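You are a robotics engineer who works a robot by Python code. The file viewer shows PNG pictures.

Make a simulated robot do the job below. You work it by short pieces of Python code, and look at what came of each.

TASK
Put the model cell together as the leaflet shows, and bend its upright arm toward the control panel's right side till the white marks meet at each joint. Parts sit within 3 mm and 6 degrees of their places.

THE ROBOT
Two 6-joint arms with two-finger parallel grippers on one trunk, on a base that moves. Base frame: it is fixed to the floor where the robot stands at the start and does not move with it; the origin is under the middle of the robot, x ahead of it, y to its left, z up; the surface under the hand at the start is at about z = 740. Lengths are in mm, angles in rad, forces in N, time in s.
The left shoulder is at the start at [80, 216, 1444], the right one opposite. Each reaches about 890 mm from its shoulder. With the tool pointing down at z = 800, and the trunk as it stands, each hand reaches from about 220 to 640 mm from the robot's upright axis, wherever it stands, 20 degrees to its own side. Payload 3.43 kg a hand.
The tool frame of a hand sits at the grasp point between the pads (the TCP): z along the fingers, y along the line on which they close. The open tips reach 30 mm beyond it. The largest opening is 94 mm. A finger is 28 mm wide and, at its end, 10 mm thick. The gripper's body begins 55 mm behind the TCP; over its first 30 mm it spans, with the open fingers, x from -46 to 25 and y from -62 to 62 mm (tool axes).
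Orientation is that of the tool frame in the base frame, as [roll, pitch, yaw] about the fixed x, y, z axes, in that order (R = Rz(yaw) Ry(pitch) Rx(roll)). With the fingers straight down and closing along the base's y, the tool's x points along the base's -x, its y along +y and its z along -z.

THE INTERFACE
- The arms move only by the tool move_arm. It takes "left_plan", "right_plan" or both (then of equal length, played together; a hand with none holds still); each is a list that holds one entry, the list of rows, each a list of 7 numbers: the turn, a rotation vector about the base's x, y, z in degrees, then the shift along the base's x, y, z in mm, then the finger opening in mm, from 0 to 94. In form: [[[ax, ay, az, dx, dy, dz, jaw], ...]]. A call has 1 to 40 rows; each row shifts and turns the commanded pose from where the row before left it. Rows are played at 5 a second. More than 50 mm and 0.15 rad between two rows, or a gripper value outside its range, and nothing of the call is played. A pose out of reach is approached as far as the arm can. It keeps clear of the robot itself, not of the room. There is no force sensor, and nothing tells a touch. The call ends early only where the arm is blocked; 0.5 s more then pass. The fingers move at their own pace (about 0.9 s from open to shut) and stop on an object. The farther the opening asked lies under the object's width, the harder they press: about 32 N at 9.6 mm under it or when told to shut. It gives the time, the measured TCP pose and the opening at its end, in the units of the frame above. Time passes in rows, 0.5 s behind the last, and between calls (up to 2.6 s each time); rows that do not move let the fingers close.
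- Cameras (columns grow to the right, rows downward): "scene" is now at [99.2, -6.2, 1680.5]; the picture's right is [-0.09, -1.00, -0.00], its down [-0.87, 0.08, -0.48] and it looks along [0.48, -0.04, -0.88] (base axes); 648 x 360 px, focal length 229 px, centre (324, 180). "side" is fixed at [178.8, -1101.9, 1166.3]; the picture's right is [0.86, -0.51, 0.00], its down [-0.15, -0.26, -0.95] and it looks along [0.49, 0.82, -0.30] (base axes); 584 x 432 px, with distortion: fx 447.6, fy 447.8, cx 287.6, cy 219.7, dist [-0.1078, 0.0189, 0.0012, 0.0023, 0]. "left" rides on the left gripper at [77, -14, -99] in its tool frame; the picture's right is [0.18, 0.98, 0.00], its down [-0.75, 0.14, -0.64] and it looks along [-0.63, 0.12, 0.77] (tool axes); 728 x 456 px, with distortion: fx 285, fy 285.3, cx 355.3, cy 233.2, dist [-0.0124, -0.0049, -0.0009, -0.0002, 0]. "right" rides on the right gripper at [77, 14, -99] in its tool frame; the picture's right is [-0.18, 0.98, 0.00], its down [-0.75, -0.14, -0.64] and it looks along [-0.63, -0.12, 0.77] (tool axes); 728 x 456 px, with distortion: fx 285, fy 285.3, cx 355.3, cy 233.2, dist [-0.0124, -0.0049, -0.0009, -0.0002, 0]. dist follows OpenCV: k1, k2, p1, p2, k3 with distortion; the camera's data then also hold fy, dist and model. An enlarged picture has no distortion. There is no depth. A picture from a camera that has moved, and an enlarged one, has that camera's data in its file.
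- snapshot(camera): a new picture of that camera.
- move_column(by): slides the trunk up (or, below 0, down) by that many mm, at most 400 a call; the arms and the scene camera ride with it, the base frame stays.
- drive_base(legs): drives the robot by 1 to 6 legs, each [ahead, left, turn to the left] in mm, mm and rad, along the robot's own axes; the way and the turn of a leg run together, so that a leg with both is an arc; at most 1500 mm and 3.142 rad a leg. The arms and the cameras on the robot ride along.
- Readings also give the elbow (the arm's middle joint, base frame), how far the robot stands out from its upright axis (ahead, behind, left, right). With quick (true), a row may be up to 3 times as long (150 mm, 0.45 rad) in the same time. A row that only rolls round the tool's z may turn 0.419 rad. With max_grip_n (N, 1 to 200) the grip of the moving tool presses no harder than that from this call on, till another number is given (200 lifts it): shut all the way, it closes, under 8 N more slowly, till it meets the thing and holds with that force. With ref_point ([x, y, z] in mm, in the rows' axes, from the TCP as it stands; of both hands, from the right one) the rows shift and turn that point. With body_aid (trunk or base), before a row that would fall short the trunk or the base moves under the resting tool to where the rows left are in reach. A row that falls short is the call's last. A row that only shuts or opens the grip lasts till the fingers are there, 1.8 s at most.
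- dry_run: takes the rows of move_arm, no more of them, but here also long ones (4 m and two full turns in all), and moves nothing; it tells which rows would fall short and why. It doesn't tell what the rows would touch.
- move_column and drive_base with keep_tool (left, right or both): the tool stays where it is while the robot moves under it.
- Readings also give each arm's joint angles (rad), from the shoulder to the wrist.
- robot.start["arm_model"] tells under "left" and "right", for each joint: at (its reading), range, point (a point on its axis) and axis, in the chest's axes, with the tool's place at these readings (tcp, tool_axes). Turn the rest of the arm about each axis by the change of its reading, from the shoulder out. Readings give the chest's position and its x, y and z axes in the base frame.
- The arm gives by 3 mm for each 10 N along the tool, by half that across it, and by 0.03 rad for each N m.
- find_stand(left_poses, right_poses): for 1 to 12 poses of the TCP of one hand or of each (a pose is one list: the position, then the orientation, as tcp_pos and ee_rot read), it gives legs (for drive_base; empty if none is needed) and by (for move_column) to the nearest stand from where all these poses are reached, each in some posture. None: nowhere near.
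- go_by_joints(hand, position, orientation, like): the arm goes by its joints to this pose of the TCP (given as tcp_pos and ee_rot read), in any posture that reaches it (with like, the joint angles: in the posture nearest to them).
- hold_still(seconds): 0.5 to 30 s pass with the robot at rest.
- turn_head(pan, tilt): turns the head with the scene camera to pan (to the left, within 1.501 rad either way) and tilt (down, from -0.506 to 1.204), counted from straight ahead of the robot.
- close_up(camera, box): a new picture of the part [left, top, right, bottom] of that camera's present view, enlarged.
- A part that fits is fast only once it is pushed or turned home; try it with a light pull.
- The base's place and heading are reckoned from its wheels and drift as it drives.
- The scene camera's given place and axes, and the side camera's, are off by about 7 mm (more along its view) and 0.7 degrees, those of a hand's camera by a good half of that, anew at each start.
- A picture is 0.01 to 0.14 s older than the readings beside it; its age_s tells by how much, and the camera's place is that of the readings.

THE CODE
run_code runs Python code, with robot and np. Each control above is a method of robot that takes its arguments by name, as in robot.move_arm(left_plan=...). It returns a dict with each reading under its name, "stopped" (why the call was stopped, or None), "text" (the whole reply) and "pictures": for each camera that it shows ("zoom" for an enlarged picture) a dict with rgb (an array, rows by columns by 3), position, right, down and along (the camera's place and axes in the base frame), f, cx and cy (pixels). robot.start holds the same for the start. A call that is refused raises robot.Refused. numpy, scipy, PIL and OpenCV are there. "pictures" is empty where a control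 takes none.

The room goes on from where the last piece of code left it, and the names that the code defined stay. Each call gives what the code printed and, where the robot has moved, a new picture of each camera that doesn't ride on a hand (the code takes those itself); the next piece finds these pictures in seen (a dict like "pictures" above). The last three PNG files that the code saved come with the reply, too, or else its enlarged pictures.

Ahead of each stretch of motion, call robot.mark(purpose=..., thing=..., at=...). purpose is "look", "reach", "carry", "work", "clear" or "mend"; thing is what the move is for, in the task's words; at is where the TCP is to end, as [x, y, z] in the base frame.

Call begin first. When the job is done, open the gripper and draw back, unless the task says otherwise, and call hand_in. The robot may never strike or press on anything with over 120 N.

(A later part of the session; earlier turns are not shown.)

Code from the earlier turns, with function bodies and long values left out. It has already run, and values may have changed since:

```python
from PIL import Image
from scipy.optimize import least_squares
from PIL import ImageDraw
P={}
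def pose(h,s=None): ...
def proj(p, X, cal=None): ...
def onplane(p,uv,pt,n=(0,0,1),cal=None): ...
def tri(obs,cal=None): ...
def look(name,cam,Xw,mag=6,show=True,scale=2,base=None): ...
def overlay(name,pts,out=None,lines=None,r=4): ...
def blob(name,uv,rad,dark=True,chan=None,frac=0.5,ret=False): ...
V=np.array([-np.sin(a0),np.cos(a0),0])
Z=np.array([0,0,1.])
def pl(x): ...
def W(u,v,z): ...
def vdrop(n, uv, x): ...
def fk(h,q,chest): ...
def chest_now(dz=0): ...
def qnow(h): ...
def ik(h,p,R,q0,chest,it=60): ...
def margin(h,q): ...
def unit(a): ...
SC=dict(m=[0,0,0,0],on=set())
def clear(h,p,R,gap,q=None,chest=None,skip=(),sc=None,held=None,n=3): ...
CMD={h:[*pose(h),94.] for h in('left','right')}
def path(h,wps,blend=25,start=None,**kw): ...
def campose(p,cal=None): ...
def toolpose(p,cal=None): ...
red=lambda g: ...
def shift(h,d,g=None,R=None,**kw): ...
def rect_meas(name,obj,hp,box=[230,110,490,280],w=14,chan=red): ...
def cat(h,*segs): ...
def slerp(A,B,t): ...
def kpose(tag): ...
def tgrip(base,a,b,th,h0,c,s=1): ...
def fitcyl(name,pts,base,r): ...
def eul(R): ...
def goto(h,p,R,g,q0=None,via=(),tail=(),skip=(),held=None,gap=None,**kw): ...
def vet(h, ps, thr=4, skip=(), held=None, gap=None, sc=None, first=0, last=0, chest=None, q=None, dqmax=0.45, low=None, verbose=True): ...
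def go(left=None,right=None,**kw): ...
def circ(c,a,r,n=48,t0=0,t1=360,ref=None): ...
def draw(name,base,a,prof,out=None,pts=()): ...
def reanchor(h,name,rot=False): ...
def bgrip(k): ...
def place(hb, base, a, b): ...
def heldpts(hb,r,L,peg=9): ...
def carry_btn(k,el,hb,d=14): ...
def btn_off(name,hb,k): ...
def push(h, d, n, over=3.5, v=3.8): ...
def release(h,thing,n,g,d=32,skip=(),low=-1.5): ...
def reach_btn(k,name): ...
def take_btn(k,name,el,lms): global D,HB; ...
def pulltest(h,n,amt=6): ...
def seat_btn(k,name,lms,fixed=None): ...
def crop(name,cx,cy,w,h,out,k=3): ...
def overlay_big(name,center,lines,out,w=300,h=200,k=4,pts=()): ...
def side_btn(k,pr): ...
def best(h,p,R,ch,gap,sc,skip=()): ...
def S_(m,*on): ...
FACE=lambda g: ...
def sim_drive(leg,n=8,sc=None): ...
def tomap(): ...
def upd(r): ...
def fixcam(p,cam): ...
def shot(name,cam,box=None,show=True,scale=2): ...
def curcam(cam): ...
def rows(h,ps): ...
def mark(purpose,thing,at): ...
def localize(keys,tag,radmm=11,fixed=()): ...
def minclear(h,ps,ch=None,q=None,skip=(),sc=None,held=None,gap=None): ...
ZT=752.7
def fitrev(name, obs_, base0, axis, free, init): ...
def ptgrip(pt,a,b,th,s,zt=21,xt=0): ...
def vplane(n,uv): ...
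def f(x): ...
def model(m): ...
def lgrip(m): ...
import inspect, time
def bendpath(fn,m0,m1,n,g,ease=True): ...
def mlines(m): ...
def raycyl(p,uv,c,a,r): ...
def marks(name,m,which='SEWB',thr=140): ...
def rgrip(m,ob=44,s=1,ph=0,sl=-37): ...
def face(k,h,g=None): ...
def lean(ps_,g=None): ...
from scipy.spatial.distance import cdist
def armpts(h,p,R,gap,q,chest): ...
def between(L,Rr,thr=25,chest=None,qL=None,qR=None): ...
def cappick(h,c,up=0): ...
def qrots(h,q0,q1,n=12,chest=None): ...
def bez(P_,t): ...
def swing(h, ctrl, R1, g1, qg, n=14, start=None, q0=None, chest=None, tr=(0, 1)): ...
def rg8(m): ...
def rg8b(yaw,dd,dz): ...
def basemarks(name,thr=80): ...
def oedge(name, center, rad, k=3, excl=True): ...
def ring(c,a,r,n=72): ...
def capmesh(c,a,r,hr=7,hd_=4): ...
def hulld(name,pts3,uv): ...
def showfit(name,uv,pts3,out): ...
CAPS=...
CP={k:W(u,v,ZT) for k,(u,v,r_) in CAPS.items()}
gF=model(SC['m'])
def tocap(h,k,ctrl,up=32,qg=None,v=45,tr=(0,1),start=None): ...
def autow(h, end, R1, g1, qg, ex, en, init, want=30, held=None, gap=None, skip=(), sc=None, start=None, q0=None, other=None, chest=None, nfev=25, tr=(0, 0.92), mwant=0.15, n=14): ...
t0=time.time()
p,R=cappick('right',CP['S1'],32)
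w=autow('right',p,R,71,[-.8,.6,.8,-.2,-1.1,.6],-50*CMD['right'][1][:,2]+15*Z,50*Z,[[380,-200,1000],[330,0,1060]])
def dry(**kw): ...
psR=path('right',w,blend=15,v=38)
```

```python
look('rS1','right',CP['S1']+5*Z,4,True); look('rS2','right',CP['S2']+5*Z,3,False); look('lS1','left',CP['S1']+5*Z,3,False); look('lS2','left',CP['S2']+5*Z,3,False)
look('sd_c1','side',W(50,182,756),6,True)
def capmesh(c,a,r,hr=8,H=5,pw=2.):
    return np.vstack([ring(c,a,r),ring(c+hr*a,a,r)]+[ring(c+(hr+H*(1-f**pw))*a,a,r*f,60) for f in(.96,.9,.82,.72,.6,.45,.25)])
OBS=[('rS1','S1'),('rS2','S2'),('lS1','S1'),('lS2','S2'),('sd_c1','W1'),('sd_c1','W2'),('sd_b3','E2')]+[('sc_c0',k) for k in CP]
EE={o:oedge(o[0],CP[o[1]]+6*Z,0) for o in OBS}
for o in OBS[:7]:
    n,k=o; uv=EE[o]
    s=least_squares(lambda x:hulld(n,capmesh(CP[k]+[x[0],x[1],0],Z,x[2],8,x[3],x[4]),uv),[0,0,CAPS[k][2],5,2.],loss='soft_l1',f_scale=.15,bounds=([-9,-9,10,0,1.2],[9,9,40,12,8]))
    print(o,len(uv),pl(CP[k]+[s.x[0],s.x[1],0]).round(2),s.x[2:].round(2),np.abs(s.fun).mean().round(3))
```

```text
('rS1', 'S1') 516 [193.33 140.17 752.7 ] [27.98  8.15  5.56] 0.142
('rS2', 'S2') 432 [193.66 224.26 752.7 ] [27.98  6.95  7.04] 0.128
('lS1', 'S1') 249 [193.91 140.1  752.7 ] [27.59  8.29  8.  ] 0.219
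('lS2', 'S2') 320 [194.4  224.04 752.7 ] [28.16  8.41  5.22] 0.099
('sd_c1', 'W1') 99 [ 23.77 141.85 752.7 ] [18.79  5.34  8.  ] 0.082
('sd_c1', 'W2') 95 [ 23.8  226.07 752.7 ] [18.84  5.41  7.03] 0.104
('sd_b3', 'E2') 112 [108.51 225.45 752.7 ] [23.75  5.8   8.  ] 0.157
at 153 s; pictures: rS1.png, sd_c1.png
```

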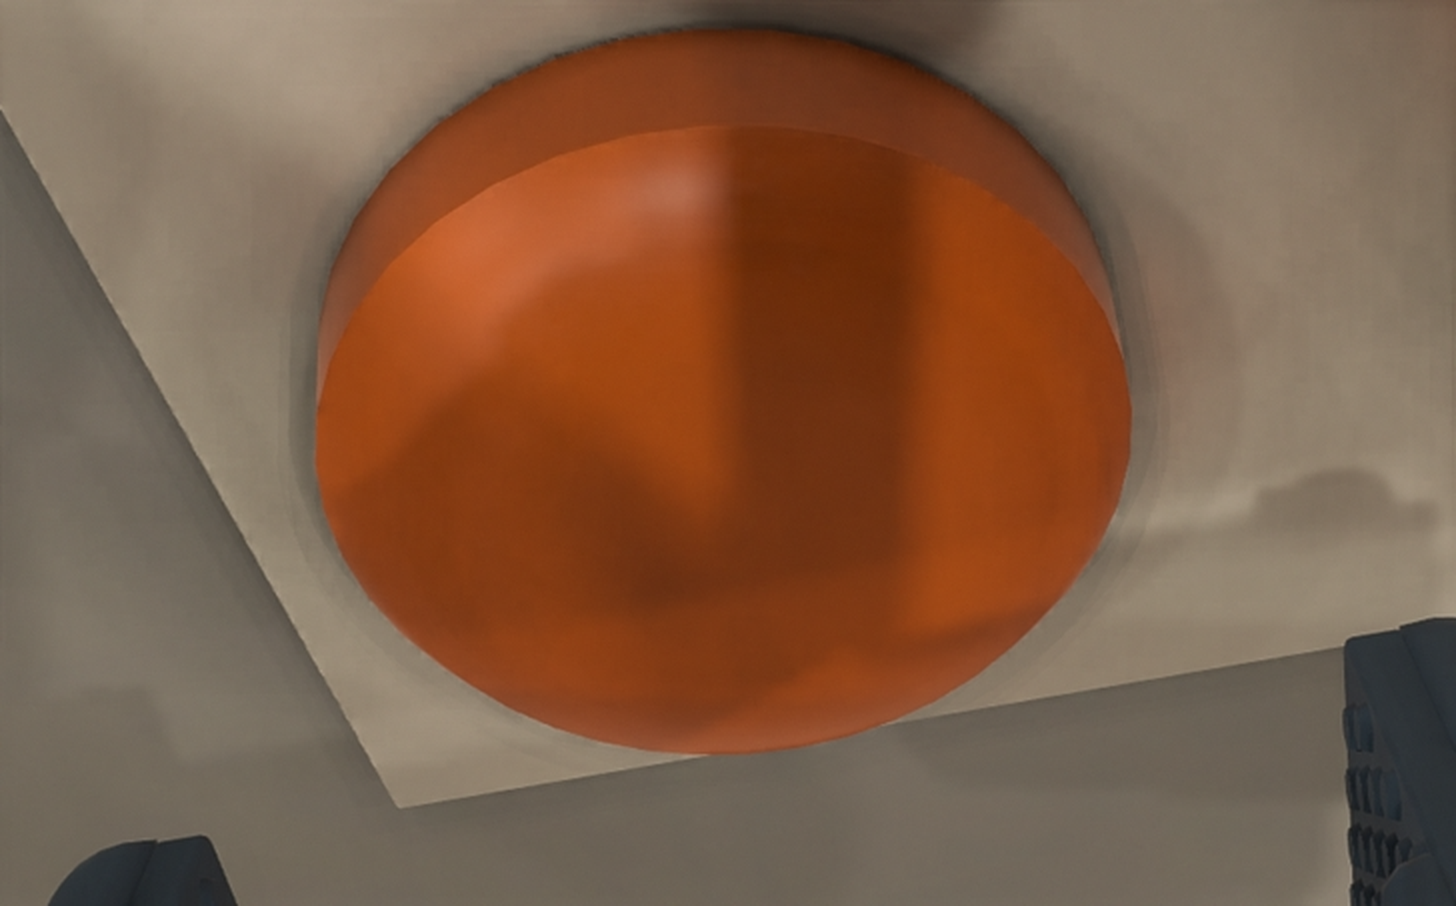

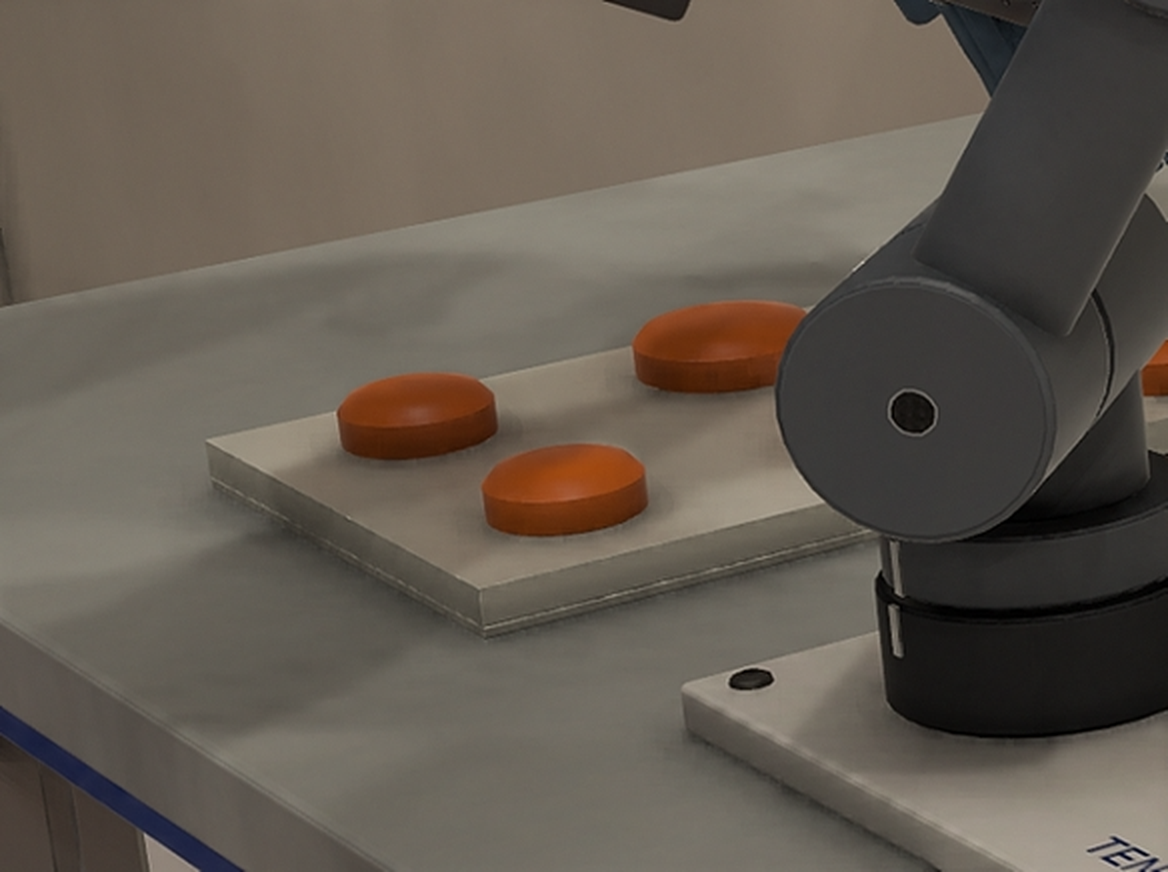

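```python
def capmesh(c,a,r,hr=8,H=6,rd=.97,z0=0):
    return np.vstack([ring(c,a,r),ring(c+hr*a,a,r)]+[ring(c+(hr+z0+H*np.sin(t))*a,a,r*rd*np.cos(t),60) for t in np.radians([10,20,30,40,50,60,70,80])])
OB2=[o for o in OBS if o not in[('lS1','S1'),('sd_b3','E2')]]
def f(x):
    r=[]
    for i,o in enumerate(OB2):
        n,k=o; r.append(hulld(n,capmesh(CP[k]+[x[4+2*i],x[5+2*i],0],Z,CAPS[k][2]+x[3],8,x[0],x[1],x[2]),EE[o])*(.5 if n[0] in'rl' else 1))
    return np.concatenate(r+[[x[2]*1.]])
s=least_squares(f,np.r_[6,.97,0,0,np.zeros(2*len(OB2))],loss='soft_l1',f_scale=.15)
print(s.x[:4].round(2),np.abs(s.fun).mean())
for i,o in enumerate(OB2): print(o,pl(CP[o[1]]+[s.x[4+2*i],s.x[5+2*i],0]).round(2))
cs=s.x.copy()
showfit('rS1',EE[('rS1','S1')],capmesh(CP['S1']+[cs[4],cs[5],0],Z,28+cs[3],8,*cs[:3]),'t1')
look('sd_hS','side',gF['S']-74*gF['l'],6,False); look('sd_hE','side',(gF['E']+gF['W'])/2-70*gF['l']+15*gF['d'],6,True)
```

```text
[ 3.91  0.94  2.33 -0.13] 0.10456074194497543
('rS1', 'S1') [193.23 140.19 752.7 ]
('rS2', 'S2') [193.58 224.25 752.7 ]
('lS2', 'S2') [194.3  224.03 752.7 ]
('sd_c1', 'W1') [ 23.77 141.84 752.7 ]
('sd_c1', 'W2') [ 23.75 225.93 752.7 ]
('sc_c0', 'S1') [193.81 139.86 752.7 ]
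('sc_c0', 'S2') [193.79 223.84 752.7 ]
('sc_c0', 'E1') [108.92 139.88 752.7 ]
('sc_c0', 'E2') [108.84 223.88 752.7 ]
('sc_c0', 'W1') [ 24.   139.93 752.7 ]
('sc_c0', 'W2') [ 23.9  223.92 752.7 ]
at 153 s; pictures: t1.png, sd_hE.png
```

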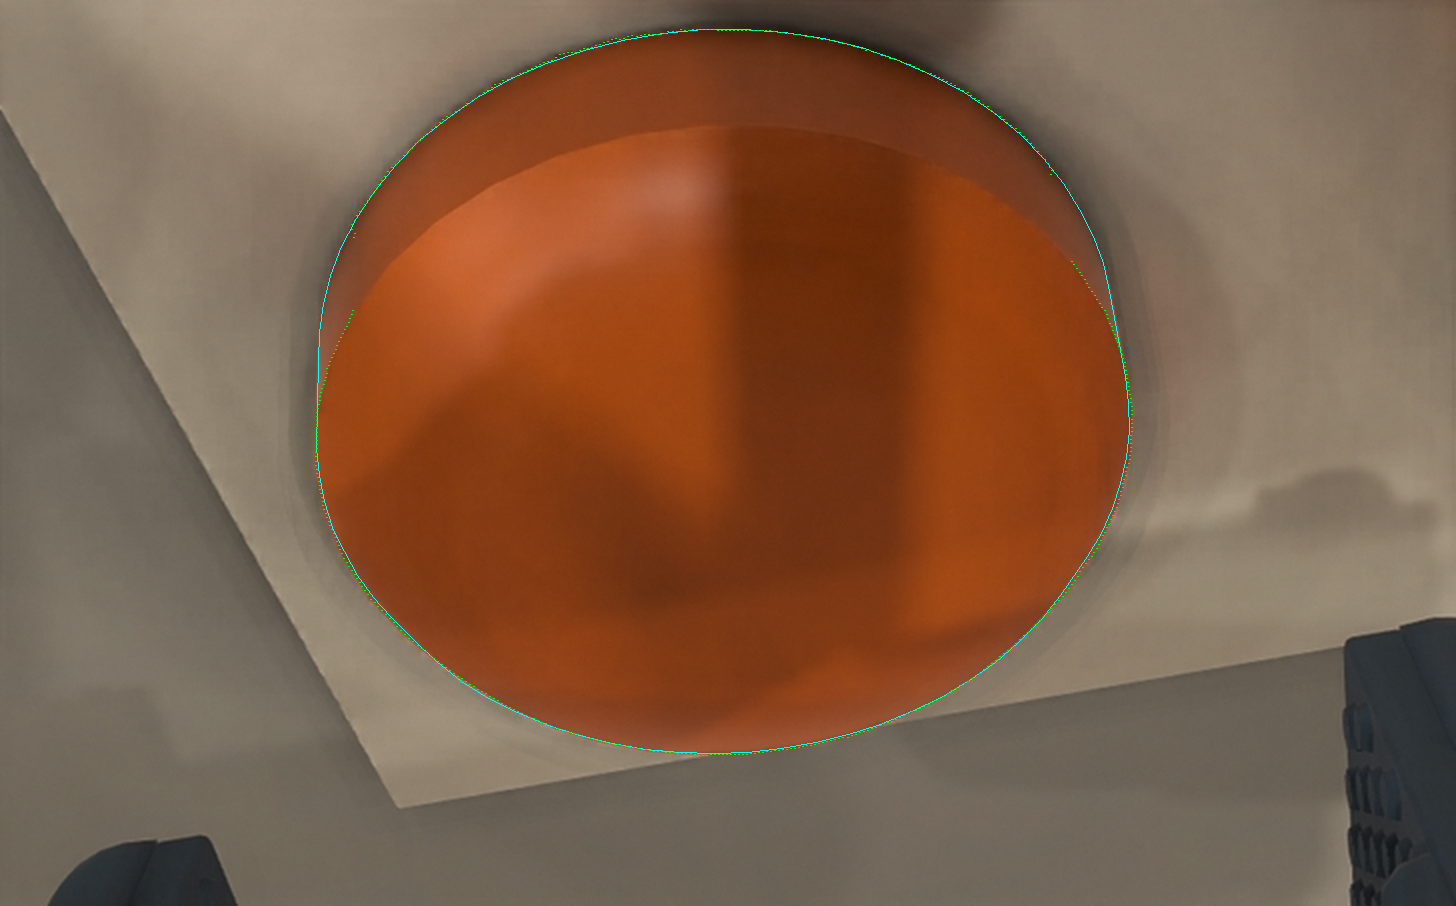

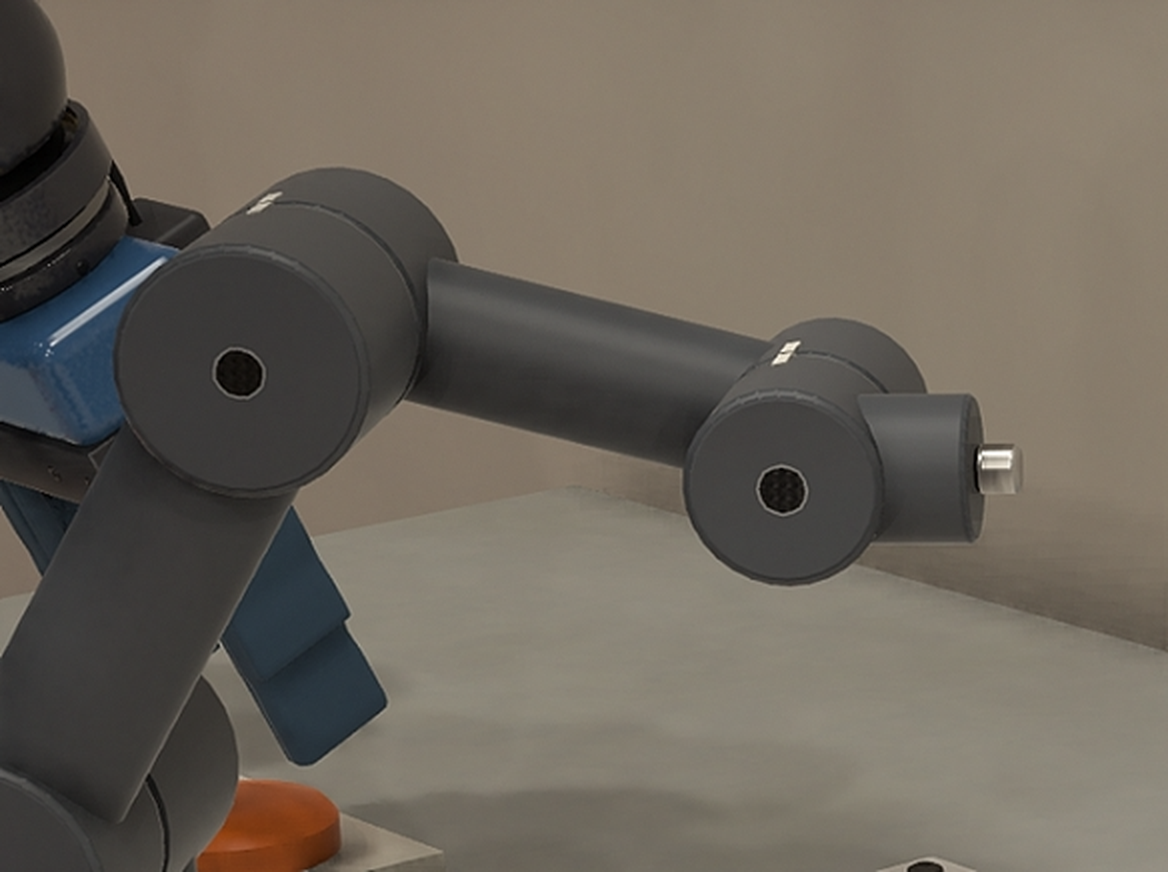

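```python
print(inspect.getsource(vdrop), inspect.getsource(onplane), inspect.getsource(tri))
c1=CP['S1']+[cs[4],cs[5],0]
for uv in[(730,127),(560,156),(900,156),(420,240),(1030,222)]:
    x=raycyl(P['rS1'],uv,c1,Z,27.9); print(uv,None if x is None else round(x[2]-ZT,2))
HO={}
for k,n in(('S','sd_hS'),('E','sd_hE'),('W','sd_hE')):
    c,a=face(k,'right'); uv,ax=blob(n,proj(P[n],c),34,ret=True); HO[k]=(n,uv); x=onplane(n,uv,c,a); print(k,uv,ax,'d',((x-c)@gF['d']).round(2),'z',(x-c)[2].round(2))
look('sc_h1','scene',(gF['E']+gF['W'])/2-25*gF['l'],6,False); look('sc_h2','scene',gF['S']-15*gF['l'],6,False)
overlay('sc_h1',[],'sc_h1',mlines(SC['m'])); overlay('sc_h2',[],'sc_h2',mlines(SC['m']))
```

```text
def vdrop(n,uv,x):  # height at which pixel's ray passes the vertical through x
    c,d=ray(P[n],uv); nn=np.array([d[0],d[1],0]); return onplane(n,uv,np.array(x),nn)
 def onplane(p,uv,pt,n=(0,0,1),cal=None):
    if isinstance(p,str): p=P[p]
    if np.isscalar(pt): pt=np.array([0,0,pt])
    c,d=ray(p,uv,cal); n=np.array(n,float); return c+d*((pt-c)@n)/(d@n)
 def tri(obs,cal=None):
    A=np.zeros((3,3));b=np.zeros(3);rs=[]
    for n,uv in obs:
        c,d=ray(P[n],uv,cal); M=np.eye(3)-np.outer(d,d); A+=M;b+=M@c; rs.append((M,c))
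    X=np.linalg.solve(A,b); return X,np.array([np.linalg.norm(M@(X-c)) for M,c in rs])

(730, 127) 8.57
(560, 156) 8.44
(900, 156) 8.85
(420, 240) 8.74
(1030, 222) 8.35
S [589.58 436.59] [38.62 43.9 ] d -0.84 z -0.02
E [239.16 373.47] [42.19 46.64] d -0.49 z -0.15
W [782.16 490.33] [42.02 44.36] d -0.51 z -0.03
at 153 s; pictures: sc_h1.png, sc_h2.png
```

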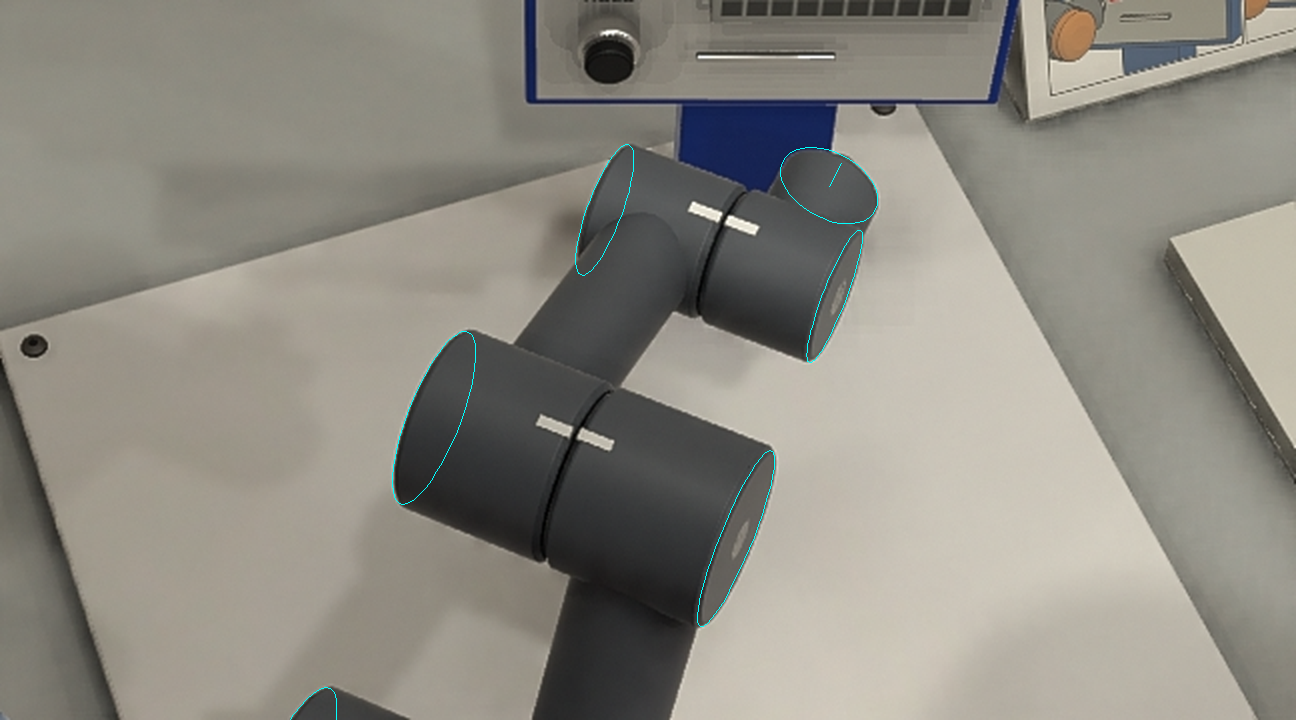

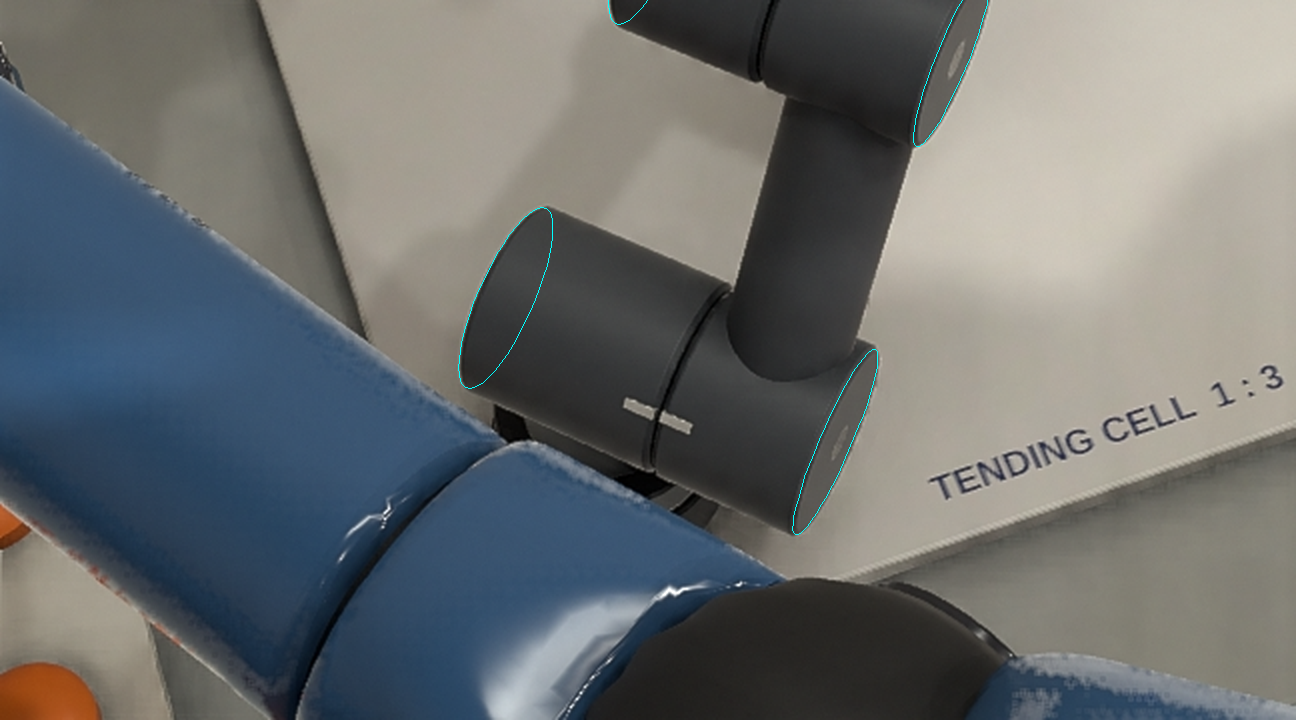

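```python
def finglines(p,R,gap):
    L=[]
    for sg in(1,-1):
        for y in(gap/2,gap/2+10):
            L.append([p+R@np.array([x,sg*y,z]) for x,z in((-13.7,2),(-13.7,30),(13.7,30),(13.7,2))])
    return L
p,R=pose('right'); print(p,toolpose(P['rS1'])[0],CMD['right'][0])
overlay_big('sd_hE',p+22*R[:,2]-40*V,finglines(p,R,70),'t1',260,220,5)
```

```text
[549.  208.8 817.8] [549.07 208.71 817.92] [548.96 207.61 818.88]
at 153 s; pictures: t1.png
```

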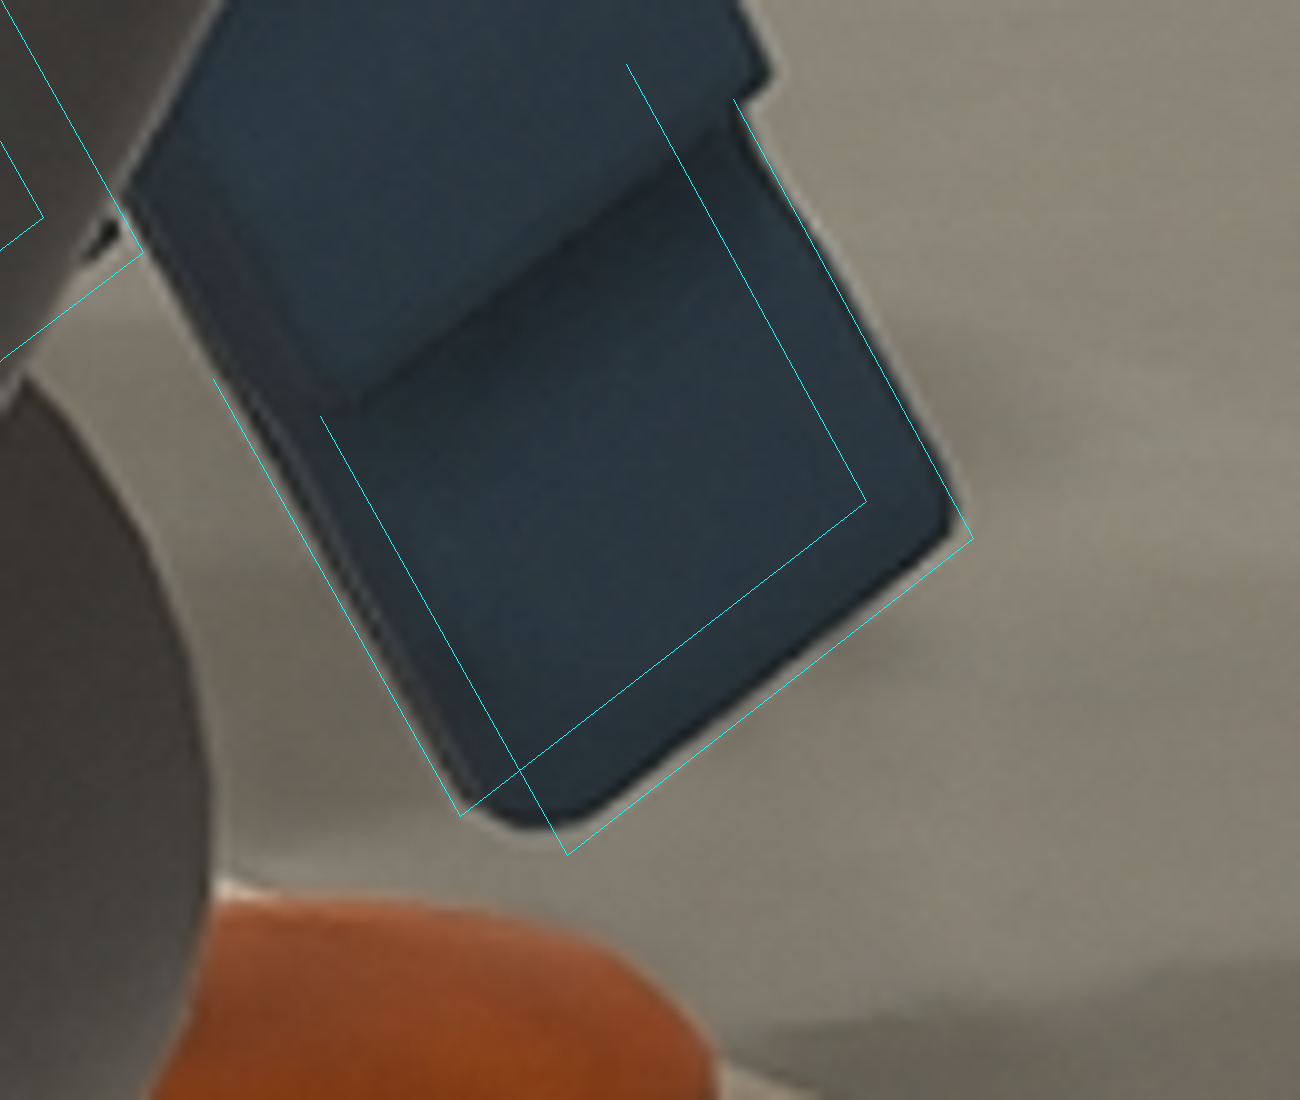

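```python
CAPS={'S1':(193.85,139.9,28),'S2':(193.85,223.9,28),'E1':(108.87,139.9,24),'E2':(108.87,223.9,24),'W1':(23.9,139.9,19),'W2':(23.9,223.9,19)}
CP={k:W(u,v,ZT) for k,(u,v,r_) in CAPS.items()}
def capmesh(c,a,r,hr=8.3,H=3.9,rd=.94,z0=2.0):
    r=r-.1; return np.vstack([ring(c,a,r),ring(c+hr*a,a,r)]+[ring(c+(hr+z0+H*np.sin(t))*a,a,r*rd*np.cos(t),60) for t in np.radians([10,20,30,40,50,60,70,80])])
CMD['right'][0]=np.array([549.05,208.55,818.35])
def pickcap(h,k):
    p,R=cappick(h,CP[k]); r_=CAPS[k][2]
    ps=cat(h,([(p,R,2*r_+11)],dict(v=11,v1=4,acc=6)),2*r_-11)
    vet(h,ps[:-1],thr=3,skip=(('fing','ctray'),)); between(*((ps,None) if h=='left' else (None,ps)),thr=15); mark('reach',NAME[k[0]],p); go(**{h:ps})
NAME={'S':'large orange cap','E':'medium orange cap','W':'small orange cap'}
pickcap('right','S1')
def toolpt(h,v): p,R=pose(h); return p+R@np.array(v,float)
look('rg_S1','right',CP['S1']+5*Z,3.2,True)
p,R=pose('right'); look('sd_g','side',CP['S1'],6,False); overlay_big('sd_g',CP['S1']+15*Z,finglines(p,R,56)+[circ(CP['S1'],Z,28)],'t1',320,240,4)
```

```text
right 4 rows; ik err 0.0 margin 0.77 min|j6| 1.12 max dq 0.04 q end [-0.82  0.67  0.8  -0.26 -1.12  0.64] [(5.4, 3, ('fing', 'S1')), (11.9, 2, ('fing', 'S2')), (13.8, 3, ('fing', 'table')), (54.8, 3, ('fing', 'E1'))]
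between arms 34 at row 0
left [505.7 356.9 861.8] err [-1.64 -0.07 -0.02] [-0.09  0.25 -0.26] gap 75.8 q [ 0.38  0.05  1.96  0.06 -1.53 -0.12]
right [549.9 208.4 787.7] err [1.26 0.97 0.82] [-0.04 -0.17 -0.11] gap 54.7 q [-0.82  0.67  0.81 -0.26 -1.12  0.65]
chest [-1.9, -12.1, 1299.6] t 154.4 stopped None
at 154 s; pictures: scene, side, rg_S1.png, t1.png
```

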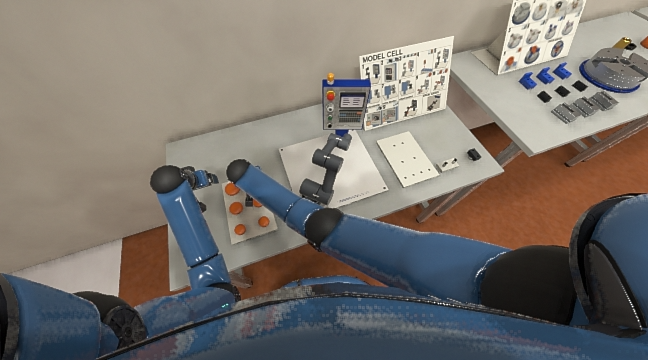

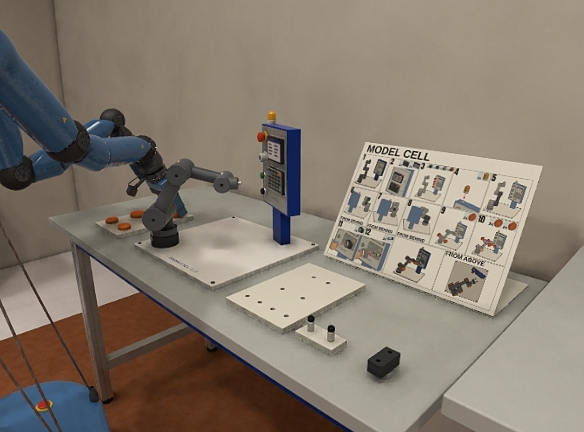

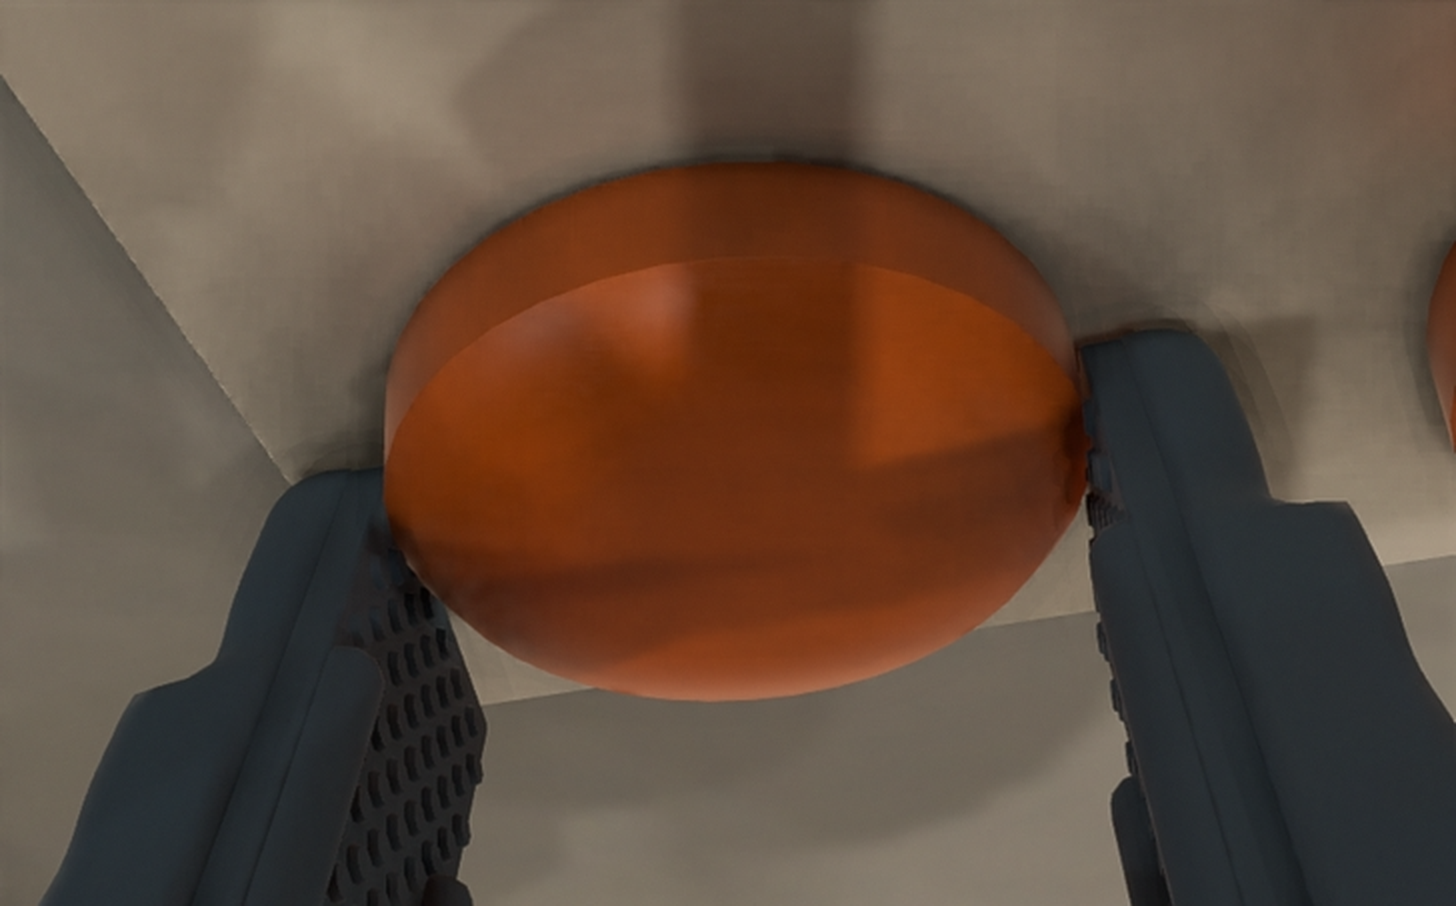

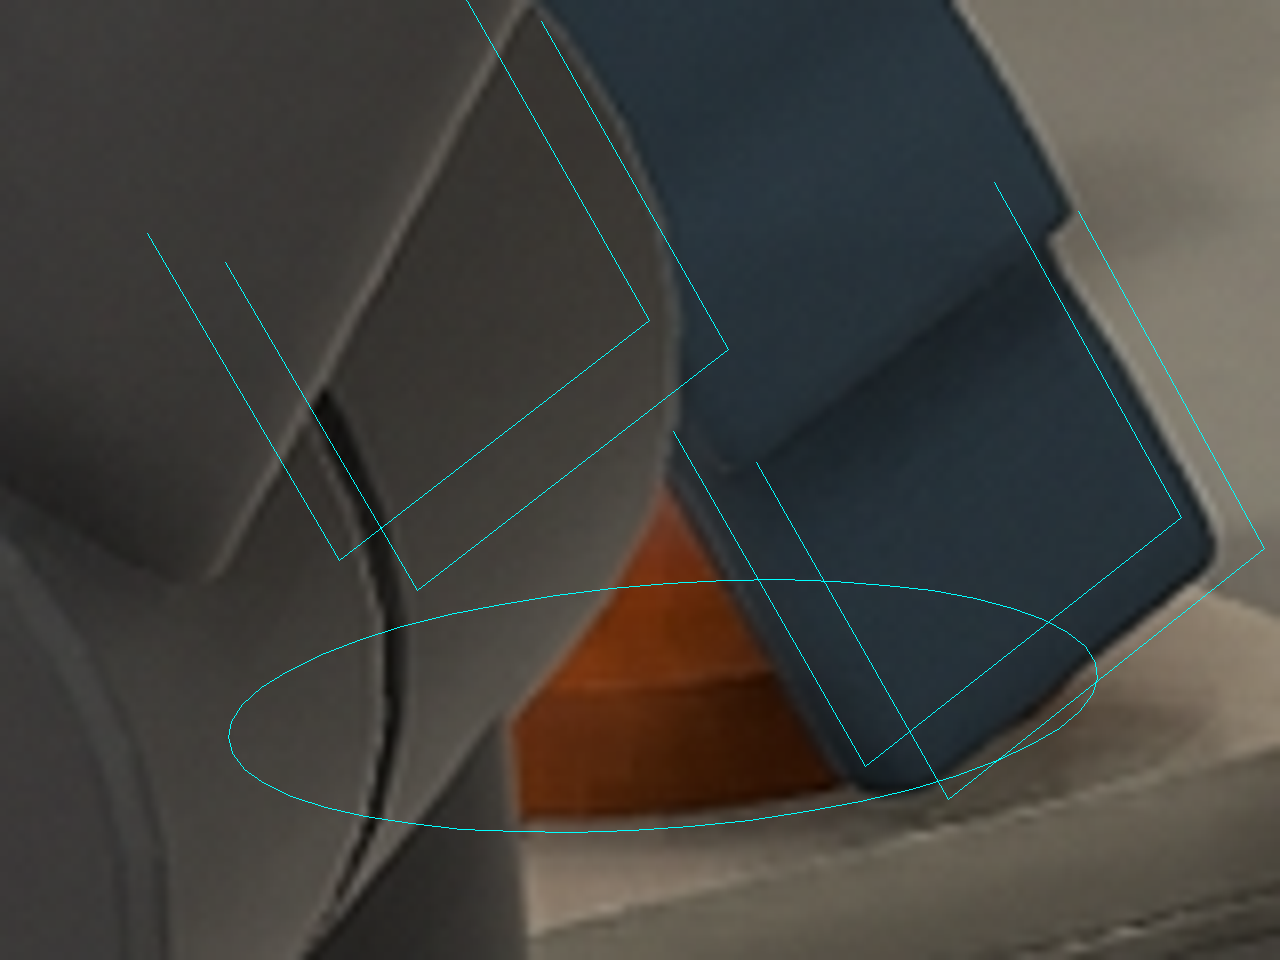

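```python
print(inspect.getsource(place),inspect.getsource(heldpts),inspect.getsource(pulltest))
from scipy.ndimage import map_coordinates,gaussian_filter
def snap(name,uv,nrm,w,sig=1.0,mode='any'):
    # strongest colour edge along each normal within +-w (scaled px); returns points and strengths
    p=P[name]; s=p['scale']; key='g%g'%sig
    if key not in p: p[key]=gaussian_filter(p['rgb'].astype(np.float32),(sig,sig,0))
    im=p[key]; ts=np.arange(-w,w+.01,.5); tg=np.c_[-nrm[:,1],nrm[:,0]]; col=0
    for o in(-2*s,0,2*s):
        q=(uv[:,None]+o*tg[:,None]+ts[None,:,None]*nrm[:,None])/s-.5
        col=col+np.stack([map_coordinates(im[...,j],[q[...,1],q[...,0]],order=1,mode='nearest') for j in range(3)],2)/3
    k=int(s); d=col[:,2*k:]-col[:,:-2*k]; tt=ts[k:-k]
    if mode=='any': gm=np.linalg.norm(d,axis=2)
    elif mode=='orange':   # orange inside, other outside
        c_=(col[...,0]-col[...,2])/(col.sum(2)+25); gm=-(c_[:,2*k:]-c_[:,:-2*k])*200
    elif mode=='dark': gm=d.mean(2)      # darker inside
    elif mode=='light': gm=-d.mean(2)
    j=gm.argmax(1); mx=gm.max(1); wt=np.clip(gm-.6*mx[:,None],0,None)*(abs(tt[None]-tt[j][:,None])<=2.5*s); t=(wt@tt)/(wt.sum(1)+1e-9)
    ok=(j>0)&(j<len(tt)-1)&(uv[:,0]>4)&(uv[:,1]>4)&(uv[:,0]<im.shape[1]*s-4)&(uv[:,1]<im.shape[0]*s-4)
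    return uv+t[:,None]*nrm,mx*ok
def arc(name,c,a,r,a0,a1,n=50):
    # points of a circle; angle 0 is the side nearest the camera
    cp=campose(P[name])[0]; e1=cp-c; e1=unit(e1-(e1@a)*a); e2=np.cross(a,e1); t=np.radians(np.linspace(a0,a1,n)); return c+r*(np.outer(np.cos(t),e1)+np.outer(np.sin(t),e2))
def normals(name,Q,c):
    uv=proj(P[name],Q); t=np.gradient(uv,axis=0); t/=np.linalg.norm(t,axis=1)[:,None]; n=np.c_[-t[:,1],t[:,0]]
    if ((uv-proj(P[name],c))*n).sum()<0: n=-n
    return uv,n
def pxmm(name,c): p=P[name]; cp,R=campose(p); return p['f']*p['scale']/((c-cp)@R[:,2])
def fitcurves(curves,x0,prior,ws=(2.,1.,.6),thr=3,out=None,verbose=True):
    # curves(x) -> list of (picture, 3d points, inner point, mode, weight)
    x=np.array(x0,float)
    for w in ws:
        D=[]
        for n,Q,c,mode,wt in curves(x):
            uv,nr=normals(n,Q,c); k=pxmm(n,c); e,st=snap(n,uv,nr,max(w*k,3.5*P[n]['scale']),mode=mode); D.append((e,nr,st>thr,k/wt))
        def f(x): return np.concatenate([(((proj(P[cu[0]],cu[1])-e)*nr).sum(1)/k)[ok] for cu,(e,nr,ok,k) in zip(curves(x),D)]+[prior(x)])
        s=least_squares(f,x,loss='cauchy',f_scale=.12); x=s.x
    if verbose: print('fit',x.round(2),'n',[int(d[2].sum()) for d in D],'med res',np.median(np.abs(s.fun)).round(3))
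    if out:
        for n in out:
            p=P[n]; im=Image.fromarray(p['rgb']); im=im.resize((im.width*p['scale'],im.height*p['scale']),Image.LANCZOS); d=ImageDraw.Draw(im)
            for cu,(e,nr,ok,k) in zip(curves(x),D):
                if cu[0]!=n: continue
                d.line([tuple(a) for a in proj(p,cu[1])],fill=(0,255,255))
                for a in e[ok]: d.ellipse([a[0]-1.5,a[1]-1.5,a[0]+1.5,a[1]+1.5],fill=(0,255,0))
            im.save('f_'+n+'.png')
    return x
def capcurves(n,c,a,r,hr=8.3):
    return [(n,arc(n,c,a,r,-76,76),c,'orange',1),(n,arc(n,c+hr*a,a,r,-72,72),c+hr*a,'any',1),(n,arc(n,c+hr*a,a,r,80,100,10),c+hr*a,'orange',1),(n,arc(n,c+hr*a,a,r,-100,-80,10),c+hr*a,'orange',1)]
for n in('rS1','rg_S1'):
    x=fitcurves(lambda x:capcurves(n,CP['S1']+x[:3],Z,27.95,x[3]),[0,0,0,8.3],lambda x:[0.],out=[n]); t,R=toolpose(P[n]); print(n,'in tool',(R.T@(CP['S1']+x[:3]-t)).round(2),(R.T@Z).round(3))
p,R=cappick('right',CP['S1']); print('nominal',(R.T@(CP['S1']-p)).round(2),(R.T@Z).round(3))
```

```text
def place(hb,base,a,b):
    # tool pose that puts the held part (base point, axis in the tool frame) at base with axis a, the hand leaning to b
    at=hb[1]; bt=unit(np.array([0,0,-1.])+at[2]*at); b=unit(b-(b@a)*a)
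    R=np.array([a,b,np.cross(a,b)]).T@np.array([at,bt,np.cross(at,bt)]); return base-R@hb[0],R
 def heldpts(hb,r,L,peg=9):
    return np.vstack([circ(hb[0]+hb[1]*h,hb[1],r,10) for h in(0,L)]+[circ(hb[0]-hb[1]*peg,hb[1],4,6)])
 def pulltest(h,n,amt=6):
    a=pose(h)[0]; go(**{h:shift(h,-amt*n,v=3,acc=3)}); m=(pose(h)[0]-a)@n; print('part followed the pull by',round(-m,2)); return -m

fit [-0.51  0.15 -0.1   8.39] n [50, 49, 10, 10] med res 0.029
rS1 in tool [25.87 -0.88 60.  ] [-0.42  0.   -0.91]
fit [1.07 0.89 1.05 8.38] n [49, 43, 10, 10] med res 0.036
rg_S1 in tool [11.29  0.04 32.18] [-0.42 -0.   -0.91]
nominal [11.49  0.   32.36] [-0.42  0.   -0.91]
at 154 s; pictures: f_rS1.png, f_rg_S1.png
```

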